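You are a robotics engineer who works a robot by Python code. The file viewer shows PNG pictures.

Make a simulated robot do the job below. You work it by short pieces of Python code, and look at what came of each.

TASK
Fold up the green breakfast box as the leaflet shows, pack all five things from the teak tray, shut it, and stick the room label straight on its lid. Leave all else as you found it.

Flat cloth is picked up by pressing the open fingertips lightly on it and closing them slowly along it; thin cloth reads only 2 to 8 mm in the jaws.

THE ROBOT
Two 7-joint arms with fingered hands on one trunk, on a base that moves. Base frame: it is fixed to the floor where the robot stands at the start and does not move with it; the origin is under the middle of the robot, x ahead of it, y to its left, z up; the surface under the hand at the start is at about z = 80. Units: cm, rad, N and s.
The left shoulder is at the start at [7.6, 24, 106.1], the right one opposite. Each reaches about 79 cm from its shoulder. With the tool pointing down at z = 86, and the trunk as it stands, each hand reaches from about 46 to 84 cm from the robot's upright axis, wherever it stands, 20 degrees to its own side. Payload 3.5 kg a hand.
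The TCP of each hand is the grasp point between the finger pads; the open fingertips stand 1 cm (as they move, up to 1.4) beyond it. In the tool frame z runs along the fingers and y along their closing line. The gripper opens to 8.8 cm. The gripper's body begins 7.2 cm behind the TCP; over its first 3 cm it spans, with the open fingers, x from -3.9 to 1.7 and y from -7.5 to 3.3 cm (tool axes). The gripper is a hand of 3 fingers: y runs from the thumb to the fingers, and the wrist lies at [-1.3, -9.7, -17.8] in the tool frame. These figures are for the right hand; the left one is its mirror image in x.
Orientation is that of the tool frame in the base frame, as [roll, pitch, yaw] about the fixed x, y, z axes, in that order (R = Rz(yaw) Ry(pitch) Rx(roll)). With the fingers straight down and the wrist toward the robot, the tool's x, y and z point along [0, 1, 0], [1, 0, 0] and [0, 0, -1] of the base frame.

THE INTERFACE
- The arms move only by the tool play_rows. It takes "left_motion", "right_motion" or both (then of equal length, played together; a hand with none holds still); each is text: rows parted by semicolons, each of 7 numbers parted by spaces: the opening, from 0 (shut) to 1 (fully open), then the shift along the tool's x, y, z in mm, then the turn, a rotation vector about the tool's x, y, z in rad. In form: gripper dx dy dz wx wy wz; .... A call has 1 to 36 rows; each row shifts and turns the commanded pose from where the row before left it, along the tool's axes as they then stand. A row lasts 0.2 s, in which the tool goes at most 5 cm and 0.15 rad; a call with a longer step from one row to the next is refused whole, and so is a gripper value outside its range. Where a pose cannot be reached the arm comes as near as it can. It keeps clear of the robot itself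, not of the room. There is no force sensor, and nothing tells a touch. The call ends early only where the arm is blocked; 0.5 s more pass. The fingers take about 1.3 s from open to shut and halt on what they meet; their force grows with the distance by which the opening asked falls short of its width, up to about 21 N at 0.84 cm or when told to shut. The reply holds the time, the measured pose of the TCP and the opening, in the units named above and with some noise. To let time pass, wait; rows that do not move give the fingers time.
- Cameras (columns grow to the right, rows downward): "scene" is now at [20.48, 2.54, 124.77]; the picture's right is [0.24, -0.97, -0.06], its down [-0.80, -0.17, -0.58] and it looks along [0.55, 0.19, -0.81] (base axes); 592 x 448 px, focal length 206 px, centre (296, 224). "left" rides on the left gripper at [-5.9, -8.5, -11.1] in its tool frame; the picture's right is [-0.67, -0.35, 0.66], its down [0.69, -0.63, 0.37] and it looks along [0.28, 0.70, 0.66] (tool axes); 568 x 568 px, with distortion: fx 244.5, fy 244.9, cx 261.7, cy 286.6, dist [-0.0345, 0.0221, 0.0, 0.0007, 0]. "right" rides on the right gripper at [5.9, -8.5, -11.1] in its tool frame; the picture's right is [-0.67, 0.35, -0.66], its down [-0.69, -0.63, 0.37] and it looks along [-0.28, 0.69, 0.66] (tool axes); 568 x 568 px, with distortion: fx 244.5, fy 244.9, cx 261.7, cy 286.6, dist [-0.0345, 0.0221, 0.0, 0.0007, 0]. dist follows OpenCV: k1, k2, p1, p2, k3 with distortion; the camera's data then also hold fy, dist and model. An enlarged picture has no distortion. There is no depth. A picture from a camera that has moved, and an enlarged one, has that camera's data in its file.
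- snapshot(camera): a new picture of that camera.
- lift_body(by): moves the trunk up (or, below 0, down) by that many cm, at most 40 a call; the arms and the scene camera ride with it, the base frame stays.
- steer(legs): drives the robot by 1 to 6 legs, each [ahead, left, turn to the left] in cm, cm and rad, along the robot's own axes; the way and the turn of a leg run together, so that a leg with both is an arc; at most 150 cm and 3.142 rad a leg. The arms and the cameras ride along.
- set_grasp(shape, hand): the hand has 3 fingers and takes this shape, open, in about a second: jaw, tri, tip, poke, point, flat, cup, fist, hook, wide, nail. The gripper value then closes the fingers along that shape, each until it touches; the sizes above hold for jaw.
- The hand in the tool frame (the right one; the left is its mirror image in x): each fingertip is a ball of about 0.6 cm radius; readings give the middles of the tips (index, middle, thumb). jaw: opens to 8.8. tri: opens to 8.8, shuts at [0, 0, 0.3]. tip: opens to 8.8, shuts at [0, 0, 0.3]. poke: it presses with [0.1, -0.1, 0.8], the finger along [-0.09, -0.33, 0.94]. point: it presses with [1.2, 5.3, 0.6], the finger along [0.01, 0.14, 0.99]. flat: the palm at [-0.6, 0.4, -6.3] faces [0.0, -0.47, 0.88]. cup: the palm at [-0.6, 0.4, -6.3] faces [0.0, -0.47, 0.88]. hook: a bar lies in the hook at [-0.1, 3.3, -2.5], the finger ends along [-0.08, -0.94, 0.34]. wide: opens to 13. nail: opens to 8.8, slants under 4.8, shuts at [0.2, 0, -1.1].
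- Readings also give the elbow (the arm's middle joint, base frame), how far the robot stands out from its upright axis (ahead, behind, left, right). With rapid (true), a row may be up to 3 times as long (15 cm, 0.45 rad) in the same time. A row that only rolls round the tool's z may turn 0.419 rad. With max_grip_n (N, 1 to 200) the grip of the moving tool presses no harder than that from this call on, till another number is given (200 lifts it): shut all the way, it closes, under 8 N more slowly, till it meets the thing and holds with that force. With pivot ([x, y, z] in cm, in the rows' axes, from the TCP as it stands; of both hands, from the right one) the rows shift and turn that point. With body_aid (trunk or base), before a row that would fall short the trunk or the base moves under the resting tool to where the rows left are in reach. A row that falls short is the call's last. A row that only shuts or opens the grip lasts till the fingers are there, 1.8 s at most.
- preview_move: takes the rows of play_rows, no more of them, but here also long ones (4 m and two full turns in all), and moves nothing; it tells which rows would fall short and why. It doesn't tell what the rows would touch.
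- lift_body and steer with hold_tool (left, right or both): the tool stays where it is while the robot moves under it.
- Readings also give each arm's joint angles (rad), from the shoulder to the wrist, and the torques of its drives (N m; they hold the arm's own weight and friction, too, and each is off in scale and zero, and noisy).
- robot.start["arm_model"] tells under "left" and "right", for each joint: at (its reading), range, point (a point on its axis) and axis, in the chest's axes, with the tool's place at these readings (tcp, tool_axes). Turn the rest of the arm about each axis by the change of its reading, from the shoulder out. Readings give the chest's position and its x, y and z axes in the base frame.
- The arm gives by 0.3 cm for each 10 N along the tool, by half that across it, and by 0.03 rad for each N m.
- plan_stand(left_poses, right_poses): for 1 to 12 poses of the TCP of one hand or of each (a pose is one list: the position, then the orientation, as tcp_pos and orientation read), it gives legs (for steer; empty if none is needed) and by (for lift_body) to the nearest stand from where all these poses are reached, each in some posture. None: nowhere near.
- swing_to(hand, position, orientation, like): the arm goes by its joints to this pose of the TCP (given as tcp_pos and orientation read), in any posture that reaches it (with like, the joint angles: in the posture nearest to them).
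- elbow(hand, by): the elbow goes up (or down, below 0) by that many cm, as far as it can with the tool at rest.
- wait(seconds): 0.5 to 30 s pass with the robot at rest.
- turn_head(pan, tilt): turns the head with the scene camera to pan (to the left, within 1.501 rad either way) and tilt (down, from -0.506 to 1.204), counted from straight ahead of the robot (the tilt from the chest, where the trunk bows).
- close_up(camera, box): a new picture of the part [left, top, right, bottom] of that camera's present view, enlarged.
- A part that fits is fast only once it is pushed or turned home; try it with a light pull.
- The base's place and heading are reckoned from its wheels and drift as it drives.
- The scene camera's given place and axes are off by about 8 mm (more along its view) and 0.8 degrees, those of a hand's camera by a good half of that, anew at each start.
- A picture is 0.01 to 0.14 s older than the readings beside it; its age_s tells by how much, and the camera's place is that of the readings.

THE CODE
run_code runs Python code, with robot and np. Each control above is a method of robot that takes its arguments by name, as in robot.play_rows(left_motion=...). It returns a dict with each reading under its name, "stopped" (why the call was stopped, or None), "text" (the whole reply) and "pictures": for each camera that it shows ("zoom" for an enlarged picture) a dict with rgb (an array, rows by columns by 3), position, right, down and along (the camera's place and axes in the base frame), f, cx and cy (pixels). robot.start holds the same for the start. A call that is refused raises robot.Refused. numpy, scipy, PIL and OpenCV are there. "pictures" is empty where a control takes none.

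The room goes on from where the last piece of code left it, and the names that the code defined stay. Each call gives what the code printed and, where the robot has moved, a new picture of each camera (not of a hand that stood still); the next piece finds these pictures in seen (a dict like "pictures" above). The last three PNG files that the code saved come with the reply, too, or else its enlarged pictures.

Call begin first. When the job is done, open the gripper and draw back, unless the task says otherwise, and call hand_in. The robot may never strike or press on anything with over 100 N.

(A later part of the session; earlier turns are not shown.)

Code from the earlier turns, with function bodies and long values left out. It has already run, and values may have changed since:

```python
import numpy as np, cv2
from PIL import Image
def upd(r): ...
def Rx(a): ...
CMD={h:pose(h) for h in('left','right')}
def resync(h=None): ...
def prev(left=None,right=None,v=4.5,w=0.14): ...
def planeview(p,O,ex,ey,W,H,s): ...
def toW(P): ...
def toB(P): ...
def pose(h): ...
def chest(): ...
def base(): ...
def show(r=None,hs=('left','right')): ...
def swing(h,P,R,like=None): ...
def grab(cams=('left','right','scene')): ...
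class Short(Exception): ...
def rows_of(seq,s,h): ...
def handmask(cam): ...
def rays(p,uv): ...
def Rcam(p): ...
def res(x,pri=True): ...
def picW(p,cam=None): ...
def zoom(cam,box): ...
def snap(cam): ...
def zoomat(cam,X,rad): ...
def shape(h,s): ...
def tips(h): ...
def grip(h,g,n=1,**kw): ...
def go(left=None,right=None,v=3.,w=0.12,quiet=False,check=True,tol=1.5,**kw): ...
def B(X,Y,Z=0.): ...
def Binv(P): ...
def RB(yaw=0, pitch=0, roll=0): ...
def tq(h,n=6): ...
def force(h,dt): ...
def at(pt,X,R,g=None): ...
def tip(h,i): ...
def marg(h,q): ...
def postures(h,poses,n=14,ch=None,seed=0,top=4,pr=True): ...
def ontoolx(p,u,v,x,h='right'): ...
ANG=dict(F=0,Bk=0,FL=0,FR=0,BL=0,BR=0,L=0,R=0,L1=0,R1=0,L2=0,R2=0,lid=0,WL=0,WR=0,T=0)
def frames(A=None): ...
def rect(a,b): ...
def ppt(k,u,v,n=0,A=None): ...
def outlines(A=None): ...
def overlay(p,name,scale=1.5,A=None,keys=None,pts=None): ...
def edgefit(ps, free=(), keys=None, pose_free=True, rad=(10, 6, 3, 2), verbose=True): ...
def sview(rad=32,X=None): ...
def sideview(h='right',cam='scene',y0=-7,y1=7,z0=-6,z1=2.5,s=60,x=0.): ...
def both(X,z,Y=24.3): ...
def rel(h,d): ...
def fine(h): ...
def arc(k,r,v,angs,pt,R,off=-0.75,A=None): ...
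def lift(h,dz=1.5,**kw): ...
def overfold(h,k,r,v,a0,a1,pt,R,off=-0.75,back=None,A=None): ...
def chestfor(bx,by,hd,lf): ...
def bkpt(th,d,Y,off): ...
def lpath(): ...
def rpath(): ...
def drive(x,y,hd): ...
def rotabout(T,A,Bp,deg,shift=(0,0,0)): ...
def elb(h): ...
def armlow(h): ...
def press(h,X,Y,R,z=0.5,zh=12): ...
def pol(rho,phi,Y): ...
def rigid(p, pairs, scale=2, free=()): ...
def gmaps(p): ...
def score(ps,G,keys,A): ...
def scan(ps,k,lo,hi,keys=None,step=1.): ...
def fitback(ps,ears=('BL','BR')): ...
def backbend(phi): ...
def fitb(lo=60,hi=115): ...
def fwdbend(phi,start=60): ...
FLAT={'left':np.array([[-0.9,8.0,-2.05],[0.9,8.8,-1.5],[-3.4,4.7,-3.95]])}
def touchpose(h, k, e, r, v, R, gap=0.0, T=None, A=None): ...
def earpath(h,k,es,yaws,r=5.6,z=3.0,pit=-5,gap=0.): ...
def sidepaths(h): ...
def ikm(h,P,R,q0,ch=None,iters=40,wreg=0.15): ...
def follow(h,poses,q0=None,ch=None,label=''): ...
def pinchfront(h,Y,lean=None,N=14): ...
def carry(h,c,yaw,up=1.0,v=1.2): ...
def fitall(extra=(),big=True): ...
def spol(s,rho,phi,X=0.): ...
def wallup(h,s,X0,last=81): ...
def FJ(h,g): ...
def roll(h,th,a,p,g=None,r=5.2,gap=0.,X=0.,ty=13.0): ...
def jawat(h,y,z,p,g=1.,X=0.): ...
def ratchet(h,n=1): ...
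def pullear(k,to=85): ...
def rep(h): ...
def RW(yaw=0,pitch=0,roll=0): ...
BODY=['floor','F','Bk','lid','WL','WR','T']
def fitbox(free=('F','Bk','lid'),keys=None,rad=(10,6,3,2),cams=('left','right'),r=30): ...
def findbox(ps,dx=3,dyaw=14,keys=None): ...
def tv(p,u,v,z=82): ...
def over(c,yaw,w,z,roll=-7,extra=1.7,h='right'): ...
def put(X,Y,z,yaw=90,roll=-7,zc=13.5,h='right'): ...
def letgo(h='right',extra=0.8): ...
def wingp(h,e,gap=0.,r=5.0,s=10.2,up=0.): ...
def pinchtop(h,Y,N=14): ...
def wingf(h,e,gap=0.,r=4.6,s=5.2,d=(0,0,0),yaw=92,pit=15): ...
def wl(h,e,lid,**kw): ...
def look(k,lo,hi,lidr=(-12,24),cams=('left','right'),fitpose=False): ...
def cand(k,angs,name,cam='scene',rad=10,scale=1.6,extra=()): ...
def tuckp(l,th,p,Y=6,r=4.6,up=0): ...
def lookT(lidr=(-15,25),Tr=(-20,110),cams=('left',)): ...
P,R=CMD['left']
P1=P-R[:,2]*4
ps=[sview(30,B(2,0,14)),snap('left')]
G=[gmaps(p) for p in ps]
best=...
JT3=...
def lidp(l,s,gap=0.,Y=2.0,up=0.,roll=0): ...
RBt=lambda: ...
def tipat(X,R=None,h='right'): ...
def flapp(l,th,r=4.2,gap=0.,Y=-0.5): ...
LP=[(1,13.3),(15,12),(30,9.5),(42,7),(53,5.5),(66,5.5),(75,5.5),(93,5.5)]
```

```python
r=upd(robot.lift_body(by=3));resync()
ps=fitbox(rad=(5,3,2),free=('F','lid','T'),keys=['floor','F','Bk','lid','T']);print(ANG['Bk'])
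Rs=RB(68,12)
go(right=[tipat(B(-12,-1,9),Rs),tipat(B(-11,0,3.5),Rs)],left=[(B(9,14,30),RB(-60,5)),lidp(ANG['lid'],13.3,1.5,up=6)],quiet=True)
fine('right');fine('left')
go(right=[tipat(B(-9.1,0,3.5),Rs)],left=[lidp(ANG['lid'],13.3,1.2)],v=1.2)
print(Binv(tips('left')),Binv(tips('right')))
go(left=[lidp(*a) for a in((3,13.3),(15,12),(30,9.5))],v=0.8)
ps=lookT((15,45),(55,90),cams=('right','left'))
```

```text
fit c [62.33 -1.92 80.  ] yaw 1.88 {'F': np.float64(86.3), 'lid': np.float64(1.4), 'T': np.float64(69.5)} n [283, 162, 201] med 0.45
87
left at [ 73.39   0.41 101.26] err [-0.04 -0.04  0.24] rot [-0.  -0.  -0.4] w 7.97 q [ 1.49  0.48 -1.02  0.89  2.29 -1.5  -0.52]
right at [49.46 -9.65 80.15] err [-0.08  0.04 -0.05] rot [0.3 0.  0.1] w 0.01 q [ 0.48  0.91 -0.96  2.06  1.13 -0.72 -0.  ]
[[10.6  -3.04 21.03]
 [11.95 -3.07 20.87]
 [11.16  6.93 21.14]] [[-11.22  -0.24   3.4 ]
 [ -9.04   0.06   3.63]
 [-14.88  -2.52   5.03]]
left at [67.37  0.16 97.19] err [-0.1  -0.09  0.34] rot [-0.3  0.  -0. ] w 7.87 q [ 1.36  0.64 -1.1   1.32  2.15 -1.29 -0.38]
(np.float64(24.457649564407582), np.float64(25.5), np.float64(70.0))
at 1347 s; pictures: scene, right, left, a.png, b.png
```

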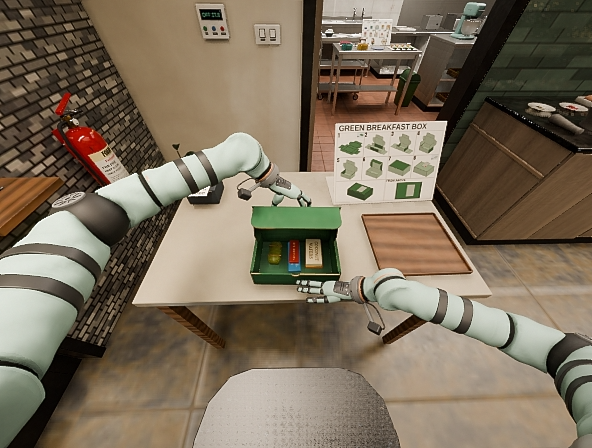

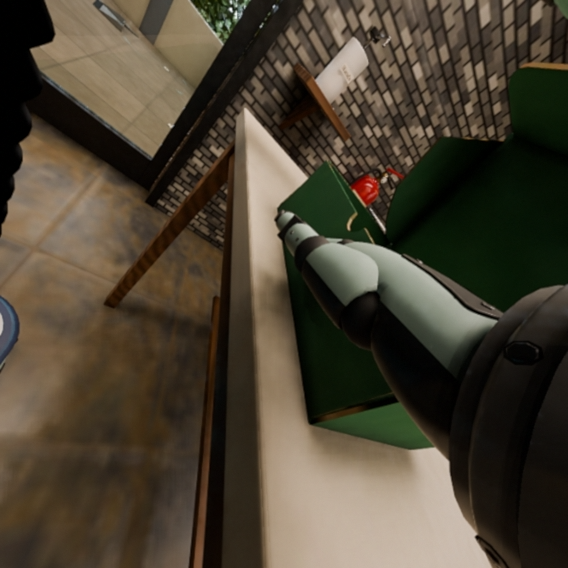

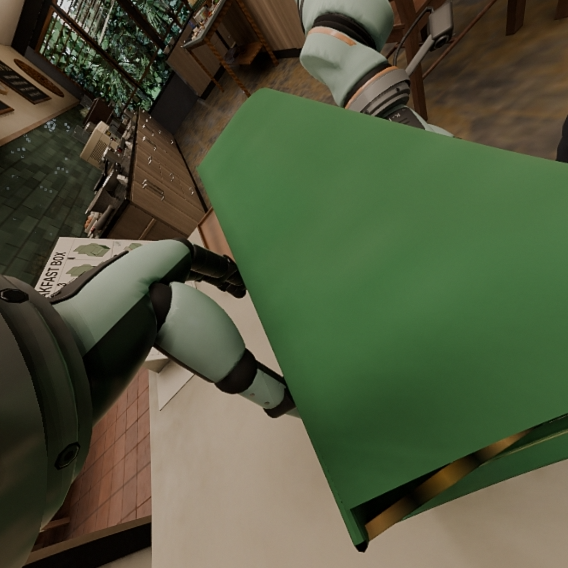

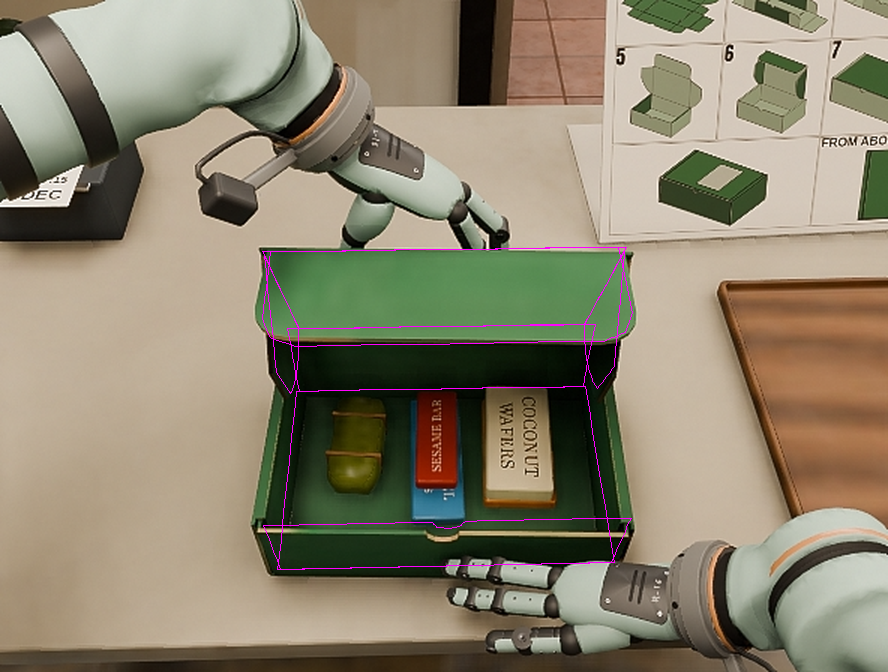

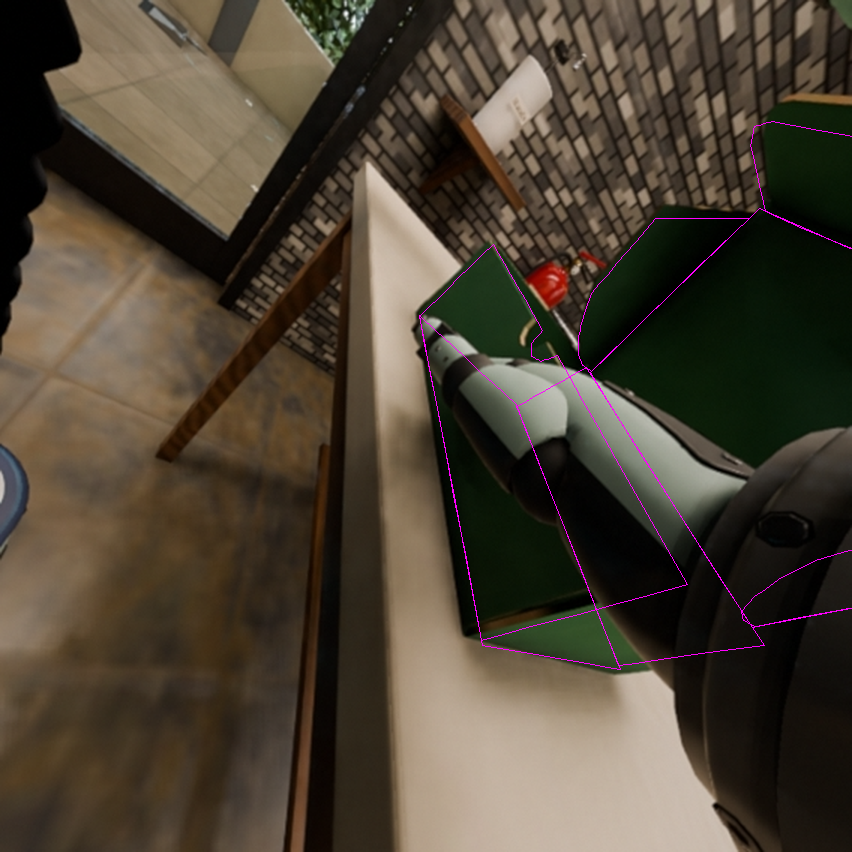

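```python
def fitc(free=('F','lid','T'),cams=('right',),rad=(8,5,3,2)):
    ps=[sview(26,B(0,0,8))]+[snap(c) for c in cams]
    edgefit(ps,free=free,keys=['floor','F','lid','T'],rad=rad);overlay(ps[0],'a.png',1.5,keys=BODY);return ps
ps=fitc()
go(left=[lidp(*a) for a in((32,9),(42,7.2),(50,6.2))],v=0.7)
ps=lookT((35,60),(55,90),cams=('right','left'))
Z1=zoomat('scene',B(2,11.5,9),8);Z2=zoomat('scene',B(2,-11.5,9),8)
I=Image.new('RGB',(1184,448));I.paste(Image.fromarray(np.asarray(Z1['rgb']).astype(np.uint8)),(0,0));I.paste(Image.fromarray(np.asarray(Z2['rgb']).astype(np.uint8)),(592,0));I.save('c.png')
```

```text
fit c [61.45 -1.92 80.  ] yaw 0.13 {'F': np.float64(85.8), 'lid': np.float64(23.5), 'T': np.float64(71.1)} n [206, 140] med 0.43
left at [65.93  0.13 93.11] err [-0.2   0.04  0.16] rot [-0.4  0.1 -0. ] w 7.9 q [ 1.29  0.62 -1.11  1.35  2.09 -1.24 -0.42]
(np.float64(23.803119887485288), np.float64(51.5), np.float64(64.0))
at 1357 s; pictures: scene, left, a.png, b.png, c.png
```

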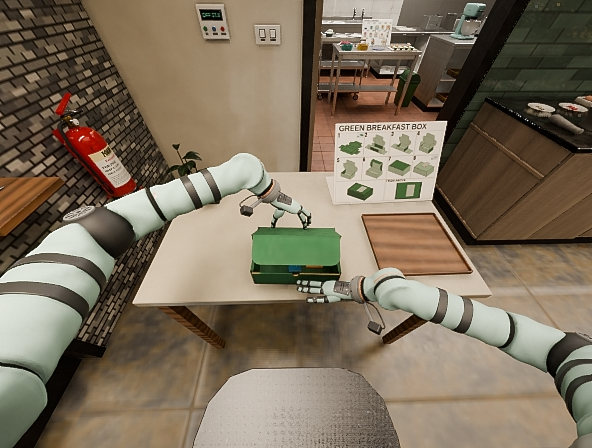

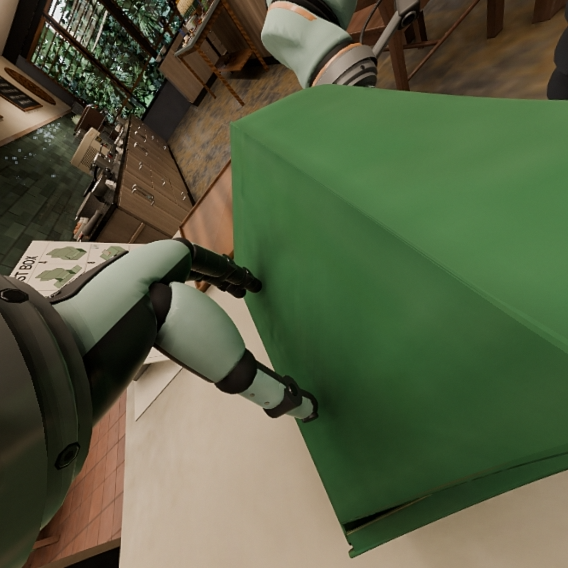

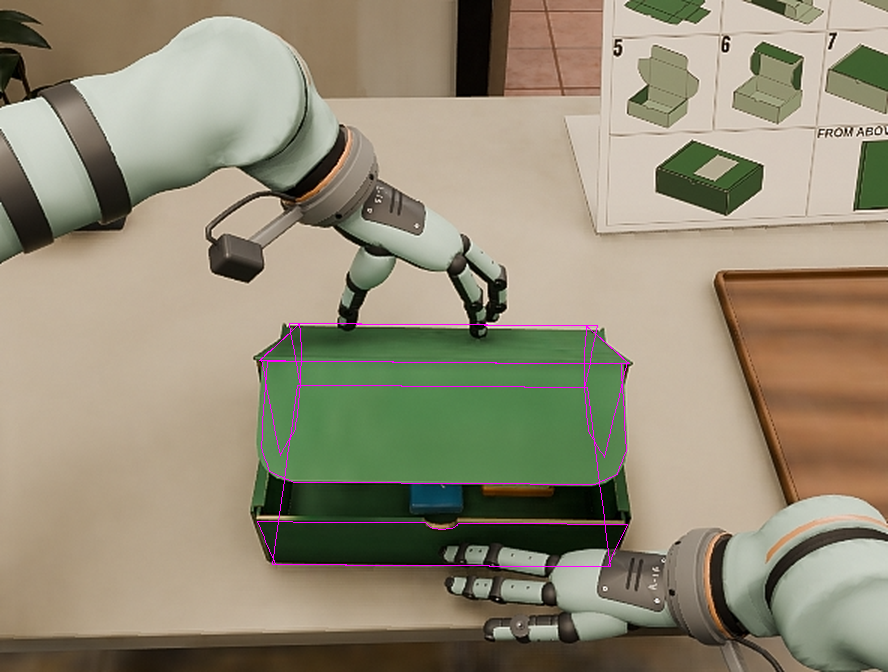

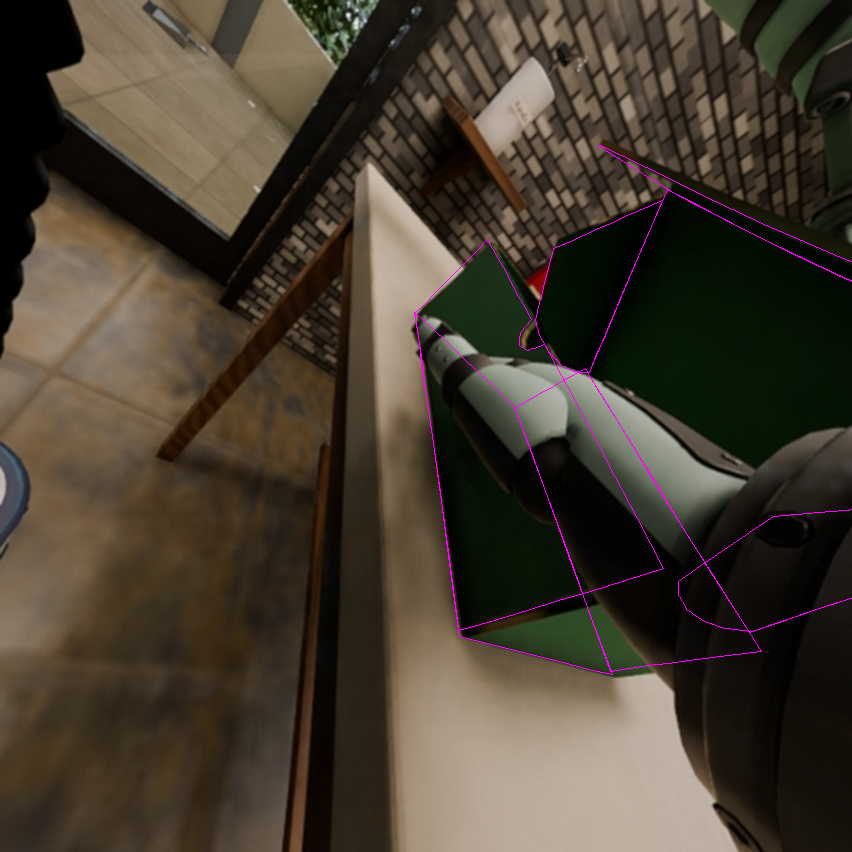

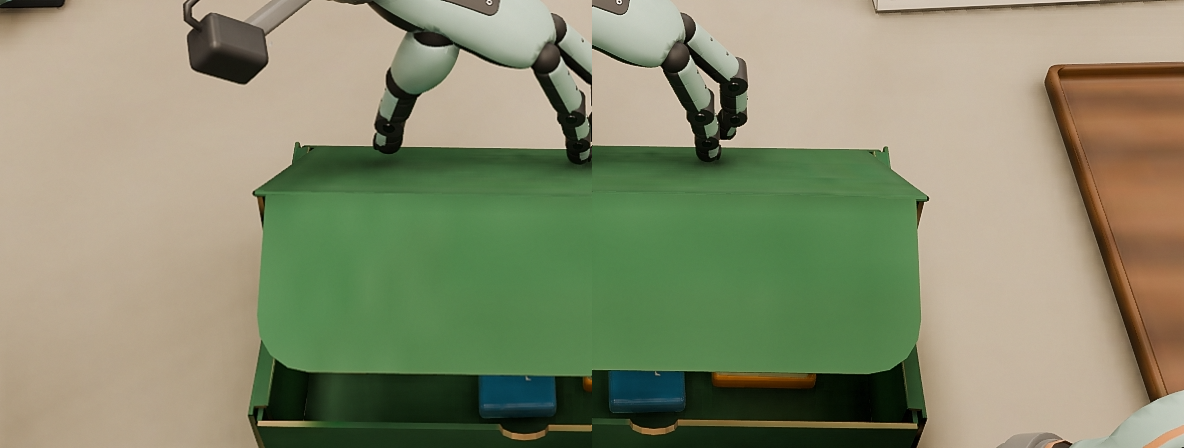

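```python
FLAT['right'][1]=[-0.87,8.6,-1.25]
ps=fitc(rad=(5,3,2));l0,t0=ANG['lid'],ANG['T']
go(right=[tipat(B(-14,-1,5),Rs),tipat(B(-15,-1,18)),flapp(l0,t0,gap=2.0)],v=2,quiet=True);fine('right')
go(right=[flapp(l0,t) for t in(t0,75,85,95,102)],v=0.6)
print(Binv(tips('right')))
ps=fitc(rad=(10,6,3,2),free=('lid','T')) if False else lookT((42,62),(85,115),cams=('right','left'))
```

```text
fit c [61.52 -1.91 80.  ] yaw -1.01 {'F': np.float64(86.4), 'lid': np.float64(50.1), 'T': np.float64(66.8)} n [139, 156] med 0.45
Traceback (most recent call last):
  File "code165", line 3, in <module>
    go(right=[tipat(B(-14,-1,5),Rs),tipat(B(-15,-1,18)),flapp(l0,t0,gap=2.0)],v=2,quiet=True);fine('right')
    ~~^^^^^^^^^^^^^^^^^^^^^^^^^^^^^^^^^^^^^^^^^^^^^^^^^^^^^^^^^^^^^^^^^^^^^^^^^^^^^^^^^^^^^^^
  File "code24", line 11, in go
    if not t.startswith('every row is in reach'): raise Short('PREVIEW: '+t)
                                                  ^^^^^^^^^^^^^^^^^^^^^^^^^^
Short: PREVIEW: right hand would fall short: row 8, 9, 10 (row 8: joint 4 at its end (1 is at the shoulder); short by 1.6 cm and 0.017 rad; another posture of the arm reaches the last pose; with body_aid the robot looks for a place from which the rows are in reach)
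right fingertips at the last pose, as now bent (base frame): [[86.5, 42.2, 99.3], [84.4, 42.1, 99.4], [90.4, 44.0, 100.9]]
at 1361 s; pictures: scene, a.png
```

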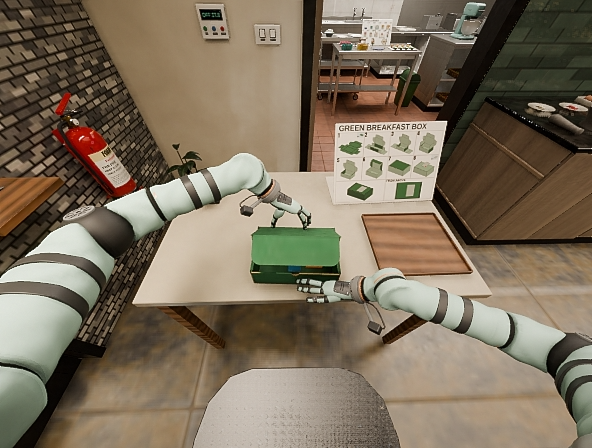

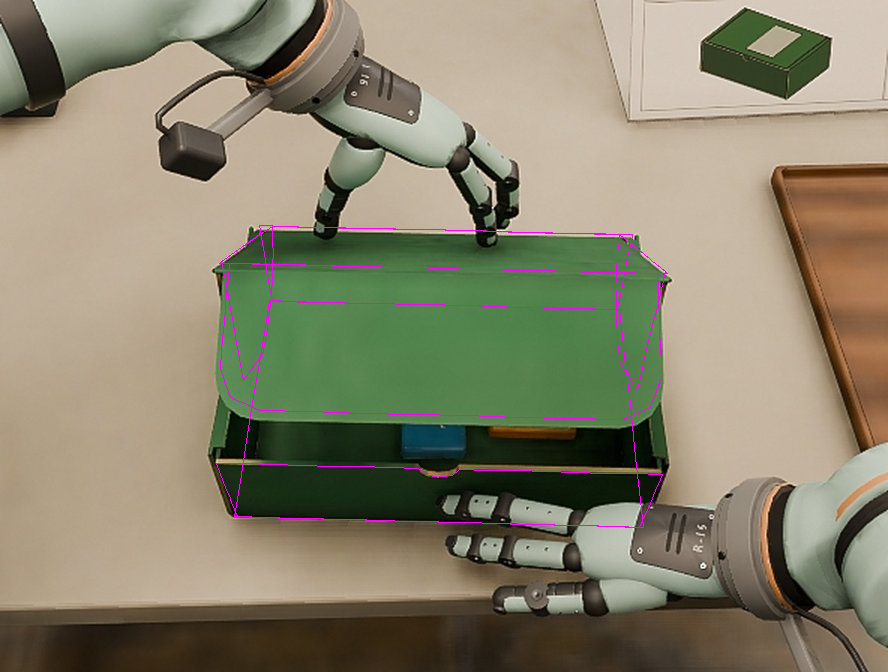

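```python
RBt=lambda: RB(72,12)
ANG['Bk']=89;ps=fitc(rad=(6,4,2));l0,t0=ANG['lid'],ANG['T'];print(Binv(ppt('T',7.2,0)))
go(right=[tipat(B(-12,-1,5)),tipat(B(-12.6,-1,17)),flapp(l0,t0,gap=2.0)],v=2,quiet=True);fine('right')
go(right=[flapp(l0,t) for t in(t0,75,85,95,102)],v=0.6)
print(Binv(tips('right')))
ps=lookT((42,62),(85,115),cams=('right','left'))
```

```text
fit c [61.62 -1.99 80.  ] yaw -0.89 {'F': np.float64(85.7), 'lid': np.float64(49.8), 'T': np.float64(67.1)} n [171, 158] med 0.67
[-9.9   0.   14.73]
right at [51.93 -9.93 91.69] err [-0.09 -0.1   0.12] rot [ 0.1 -0.1  0.7] w 0.01 q [ 0.7   1.04 -0.85  2.21  1.43 -0.91  0.15]
[[ -8.32  -0.96  14.91]
 [ -6.2   -0.16  15.82]
 [-11.71  -3.43  16.54]]
(np.float64(29.760611247355996), np.float64(48.0), np.float64(85.0))
at 1373 s; pictures: scene, right, a.png, b.png
```

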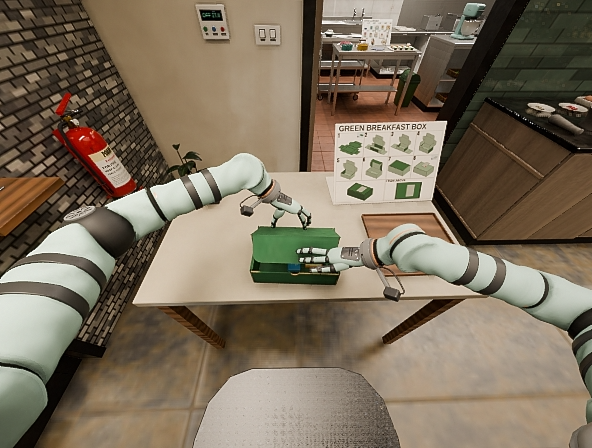

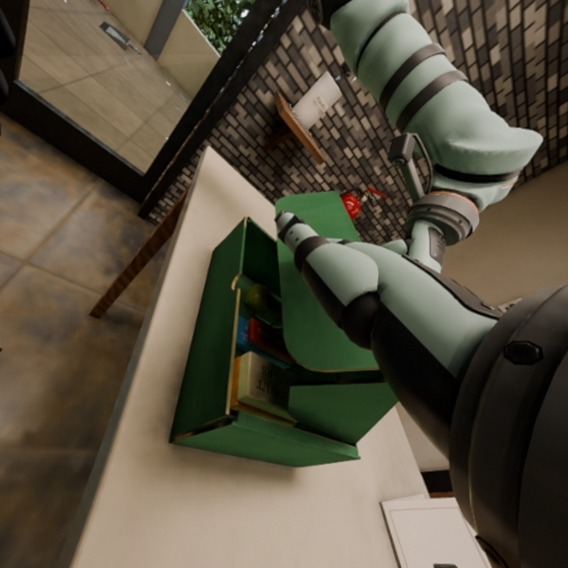

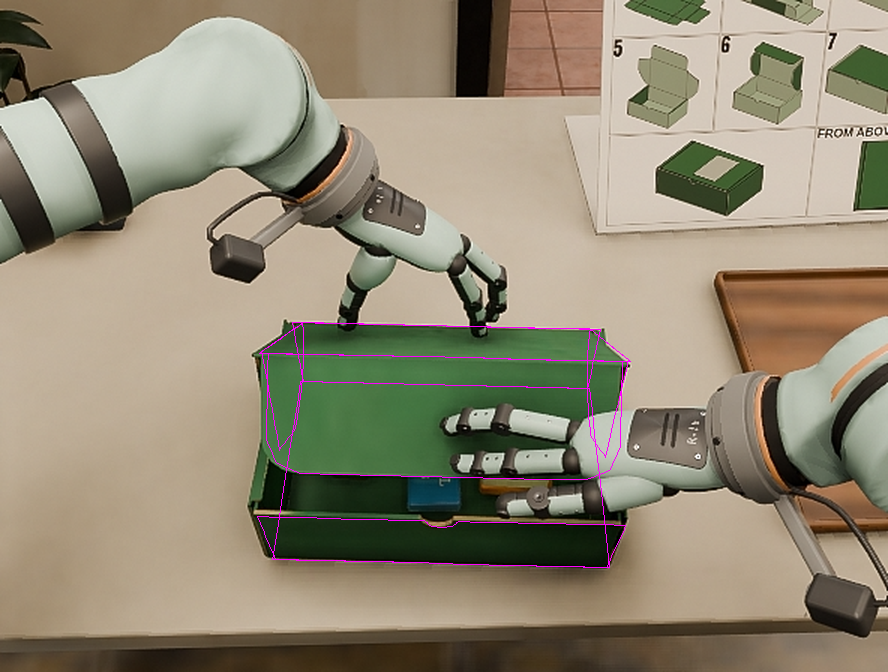

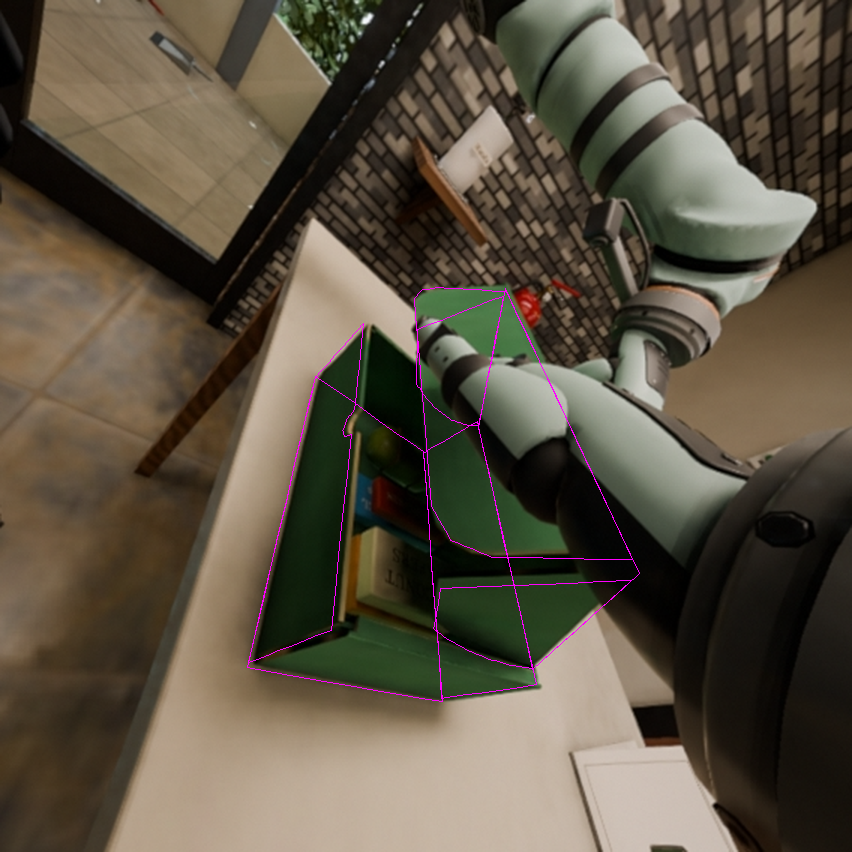

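```python
ANG['F']=89
def fit2(lr,tr,rad=(5,3,2)):
    ps=[sview(26,B(0,0,8)),snap('right')]
    edgefit(ps,free=('F',),keys=['floor','F'],rad=rad)
    G=[gmaps(p) for p in ps]
    best=max((score(ps,G,['lid','T'],{'lid':l,'T':t}),l,t) for l in np.arange(lr[0],lr[1],1.) for t in np.arange(tr[0],tr[1],2.));ANG['lid'],ANG['T']=best[1:]
    T=Binv(ppt('T',7.2,0));H=Binv(ppt('lid',0,0));Fw=Binv(ppt('F',7.7,0))
    print(best,'tip',T.round(2),'radius %.2f wall %.2f'%(np.linalg.norm(T-H),np.linalg.norm(Fw-H)))
    overlay(ps[0],'a.png',1.5,keys=BODY);overlay(ps[1],'b.png',1.5,keys=BODY);return ps
ps=fit2((44,54),(76,100))
go(left=[lidp(53,6.0),lidp(56,6.0)],right=[flapp(52,110,r=4.4),flapp(55,117,r=4.4)],v=0.5)
print(Binv(tips('right')),Binv(tips('left')))
ps=fit2((48,62),(86,116))
```

```text
fit c [62.25 -2.12 80.  ] yaw -0.52 {'F': np.float64(86.9)} n [117, 140] med 0.55
(np.float64(17.067455142454914), np.float64(52.0), np.float64(84.0)) tip [-8.9  -0.   12.34] radius 17.58 wall 16.45
left at [66.   -0.08 92.46] err [-0.15  0.07  0.2 ] rot [-0.1  0.   0.4] w 8.04 q [ 1.28  0.6  -1.11  1.32  2.08 -1.24 -0.44]
right at [53.   -9.94 89.59] err [-0.11  0.08  0.04] rot [ 0.  -0.2  0.5] w 0.01 q [ 0.69  1.01 -0.87  2.14  1.43 -0.88  0.06]
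[[ -7.92  -0.78  12.8 ]
 [ -5.96  -0.03  13.13]
 [-11.32  -3.24  14.43]] [[ 3.29 -2.71 12.15]
 [ 4.61 -2.95 12.08]
 [ 3.7   7.04 12.33]]
fit c [63.64 -2.21 80.  ] yaw -0.41 {'F': np.float64(76.3)} n [81, 31] med 0.21
(np.float64(16.123865836376616), np.float64(61.0), np.float64(90.0)) tip [-8.77  0.    9.21] radius 16.91 wall 17.86
at 1380 s; pictures: scene, right, left, a.png, b.png
```

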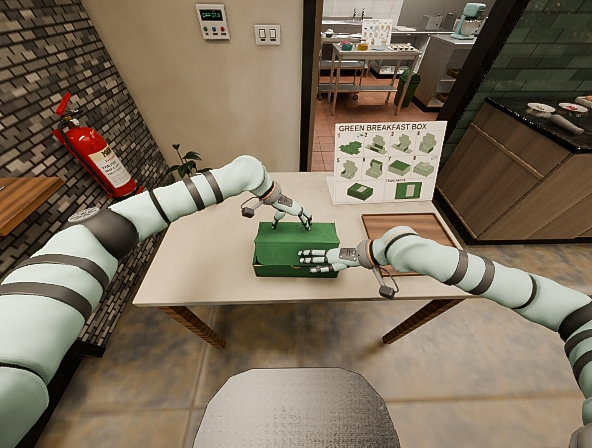

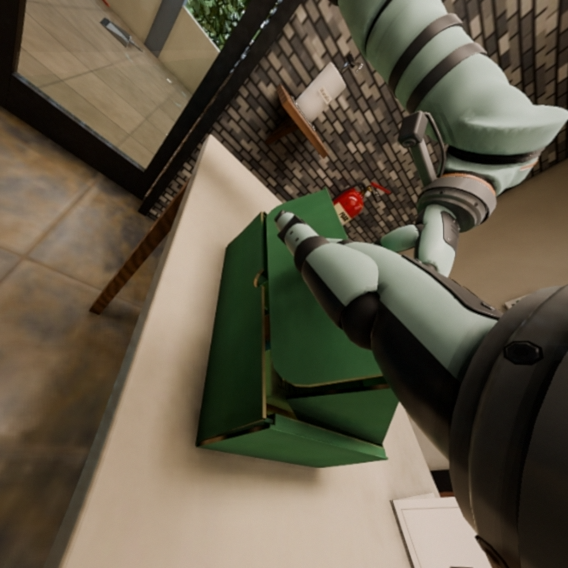

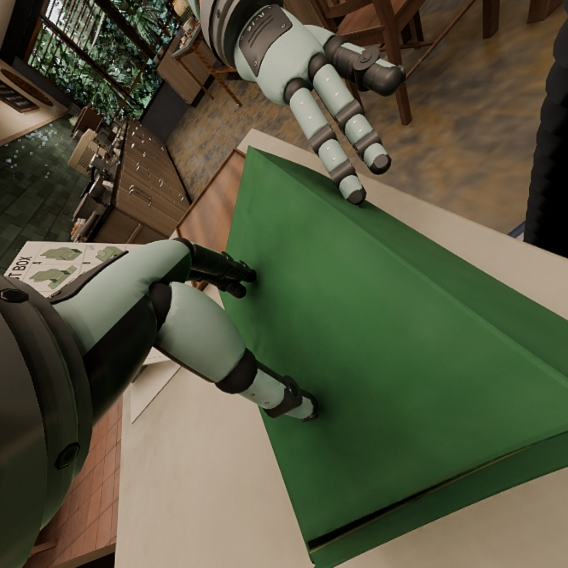

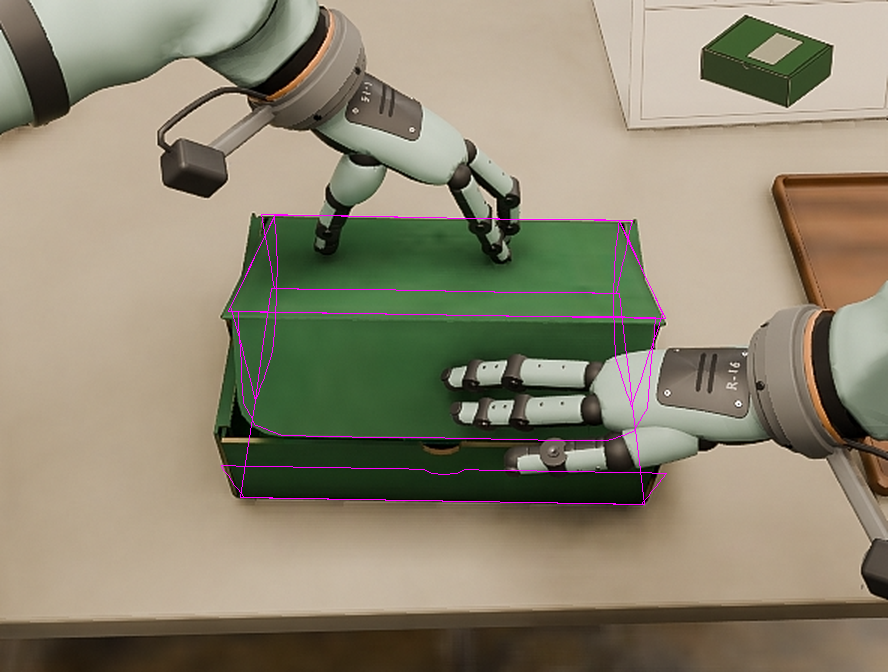

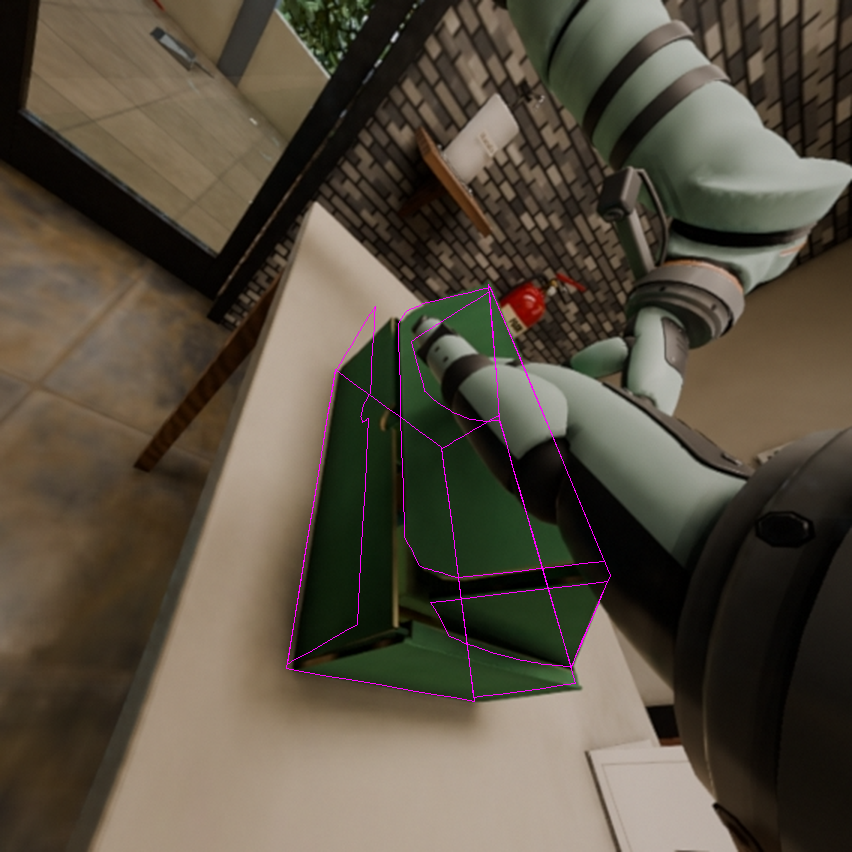

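```python
ANG['F']=86.9
P,R=CMD['left']
go(left=[(B(6.5,3,11.6),R),(B(11.5,4.5,11.5),RB(-90,0))],v=1.2)
def fit2(lr,tr,rad=(5,3,2),pose=True):
    ps=[sview(26,B(0,0,8)),snap('right')]
    if pose: edgefit(ps,free=(),keys=['floor','F'],rad=rad)
    G=[gmaps(p) for p in ps]
    best=max((score(ps,G,['lid','T'],{'lid':l,'T':t}),l,t) for l in np.arange(lr[0],lr[1],1.) for t in np.arange(tr[0],tr[1],2.));ANG['lid'],ANG['T']=best[1:]
    T=Binv(ppt('T',7.2,0));H=Binv(ppt('lid',0,0));Fw=Binv(ppt('F',7.7,0))
    print(best,'tip',T.round(2),'radius %.2f wall %.2f'%(np.linalg.norm(T-H),np.linalg.norm(Fw-H)))
    overlay(ps[0],'a.png',1.5,keys=BODY);overlay(ps[1],'b.png',1.5,keys=BODY);return ps
ps=fit2((25,68),(64,100),rad=(12,8,5,3,2))
```

```text
left at [75.13  1.91 91.6 ] err [-0.04 -0.3   0.1 ] rot [-0.1  0.  -0.1] w 8.04 q [ 1.41  0.3  -0.98  0.5   2.26 -1.49 -0.86]
fit c [64.3  -2.13 80.  ] yaw 0.02 {} n [106, 58] med 0.27
(np.float64(17.474097714745902), np.float64(65.0), np.float64(72.0)) tip [-10.67   0.     9.33] radius 18.82 wall 16.45
at 1385 s; pictures: scene, left, a.png, b.png
```

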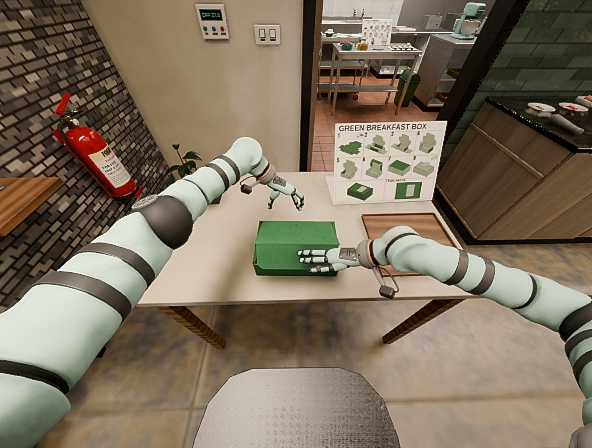

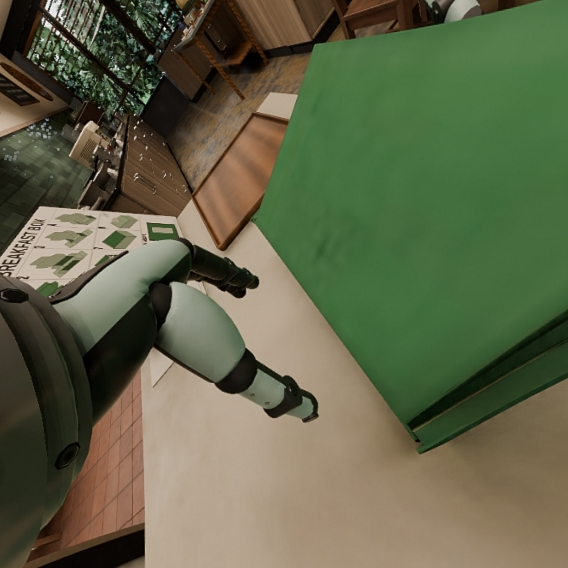

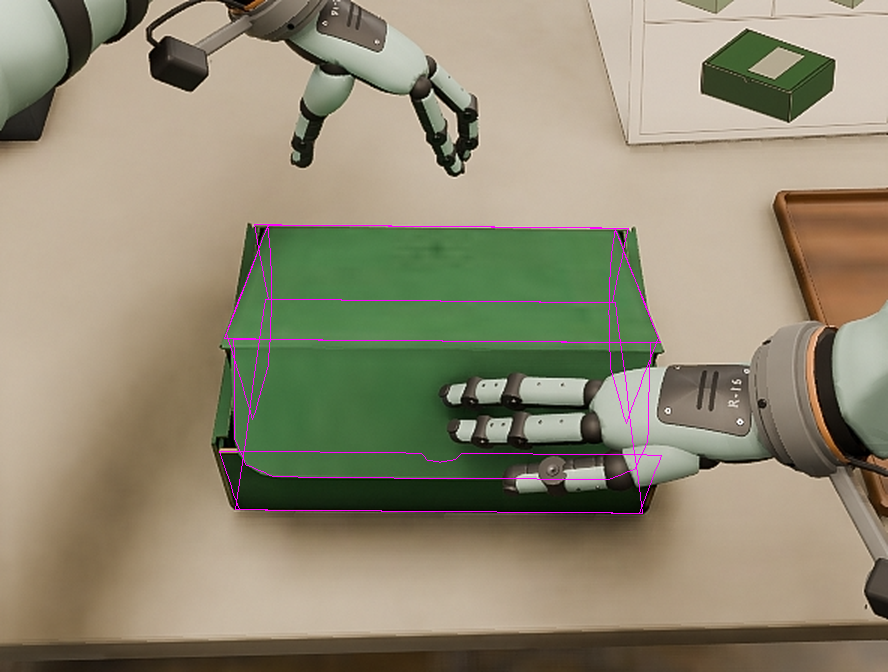

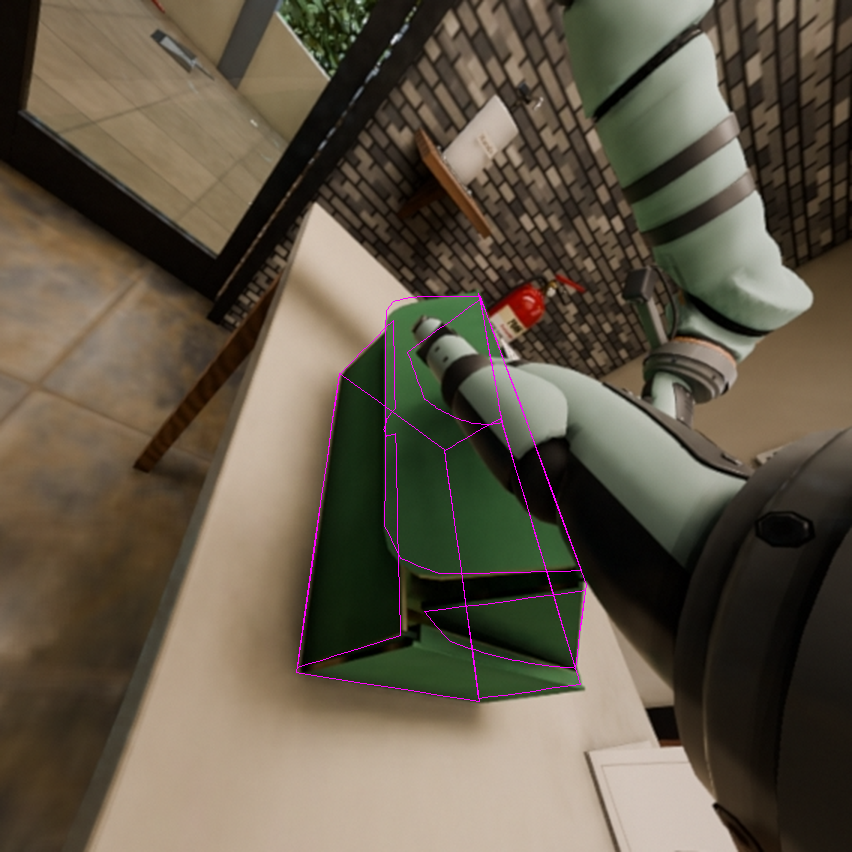

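```python
def backp(X,z=6.0,Y=4.5): return at(JT3['left'][0],B(X,Y-4.9,z),RB(-90,0),1.0)
print(prev(left=[backp(9.9),backp(8.0)]))
go(left=[backp(10.0)],v=1.5);print(Binv(tips('left')))
go(left=[backp(8.85)],v=0.6);print(Binv(tips('left')))
P,R=CMD['right'];go(right=[(P+[0.3,0,2.5],R),(P+[0,0,5.5],R),(P+[-1.5,0,9],R)],v=0.8)
ps=fit2((25,68),(56,90),rad=(6,4,2))
```

```text
every row is in reach
left fingertips at the last pose, as now bent (base frame): [[65.7, 42.5, 86.1], [64.3, 42.8, 86.0], [65.2, 32.8, 86.3]]
left at [74.63  1.93 86.45] err [-0.17 -0.44  0.2 ] rot [ 0.1 -0.  -0.3] w 8.04 q [ 1.37  0.12 -0.52  0.2   1.83 -1.51 -1.05]
[[ 9.78 -0.69  6.13]
 [11.15 -0.97  6.05]
 [10.35  9.03  6.34]]
left at [73.69  2.16 86.42] err [ 0.04 -0.21  0.17] rot [ 0.3 -0.1  0.1] w 8.04 q [ 1.22  0.19 -0.48  0.56  1.74 -1.58 -0.83]
[[ 8.98 -0.57  6.08]
 [10.25 -0.74  6.01]
 [ 9.38  9.26  6.32]]
right at [ 51.84 -10.22  98.63] err [ 0.23 -0.2   0.08] rot [-0.  -0.1  0.4] w 0.01 q [ 0.84  1.13 -0.79  2.31  1.59 -0.99  0.28]
fit c [64.27 -2.15 80.  ] yaw -0.18 {} n [132, 120] med 0.53
(np.float64(18.53673647091391), np.float64(51.0), np.float64(70.0)) tip [-9.87  0.   14.03] radius 19.01 wall 16.45
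at 1394 s; pictures: scene, right, left, a.png, b.png
```

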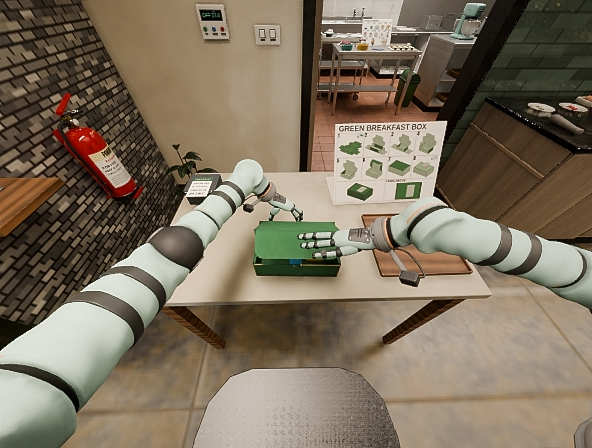

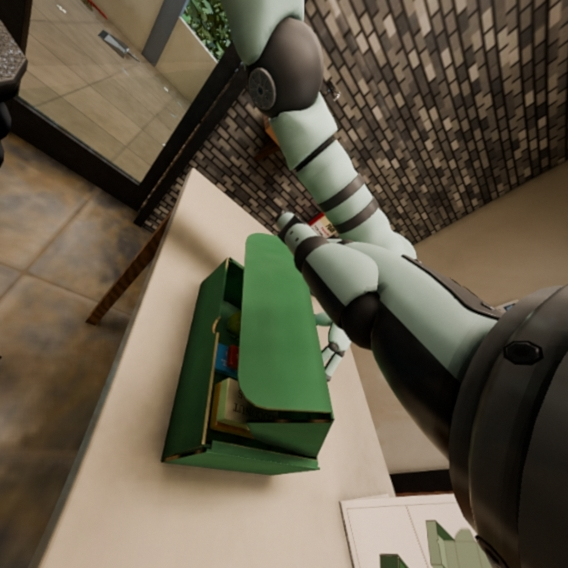

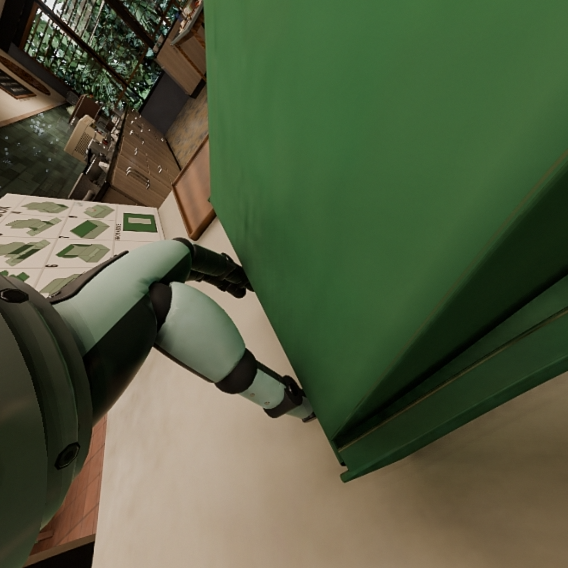

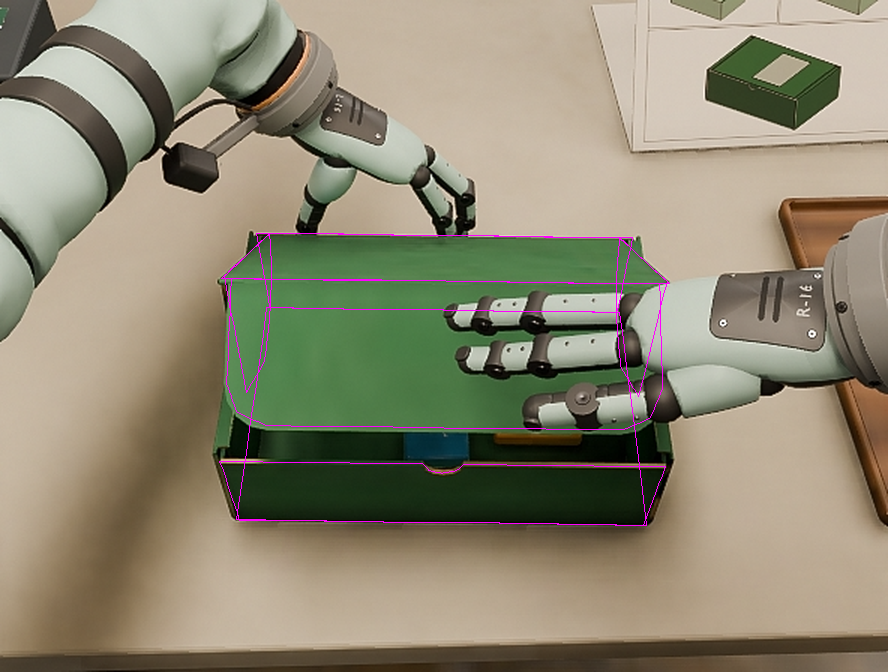

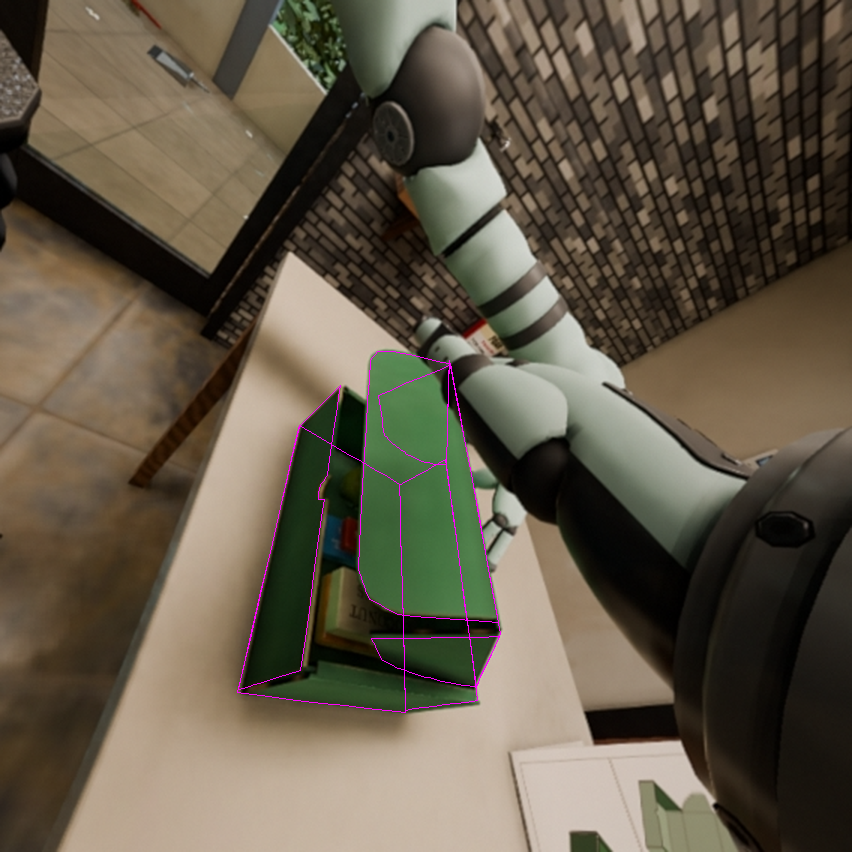

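```python
l0,t0=ANG['lid'],ANG['T']
go(right=[flapp(l0,t0,r=4.5,gap=1.5,Y=1.5)],v=1.5,quiet=True);fine('right')
go(right=[flapp(l,t,r=4.5,Y=1.5) for l,t in((l0,t0),(51,82),(52,94),(54,104),(55,109))],v=0.5)
print(Binv(tips('right')),Binv(tips('left')))
ps=fit2((46,66),(84,116))
```

```text
right at [54.68 -8.14 89.93] err [ 0.11 -0.04  0.23] rot [-0.1  0.   0.9] w 0.01 q [ 0.74  0.93 -0.88  2.07  1.45 -0.92  0.07]
[[ -8.32   1.22  13.24]
 [ -6.32   1.92  13.57]
 [-11.72  -1.36  14.77]] [[ 8.98  0.18  5.96]
 [10.22 -0.75  5.97]
 [ 9.29  9.25  6.28]]
fit c [64.42 -2.26 80.  ] yaw -0.43 {} n [122, 80] med 0.33
(np.float64(16.917552560506543), np.float64(56.0), np.float64(98.0)) tip [-7.72  0.   10.16] radius 15.98 wall 16.45
at 1402 s; pictures: scene, right, a.png, b.png
```

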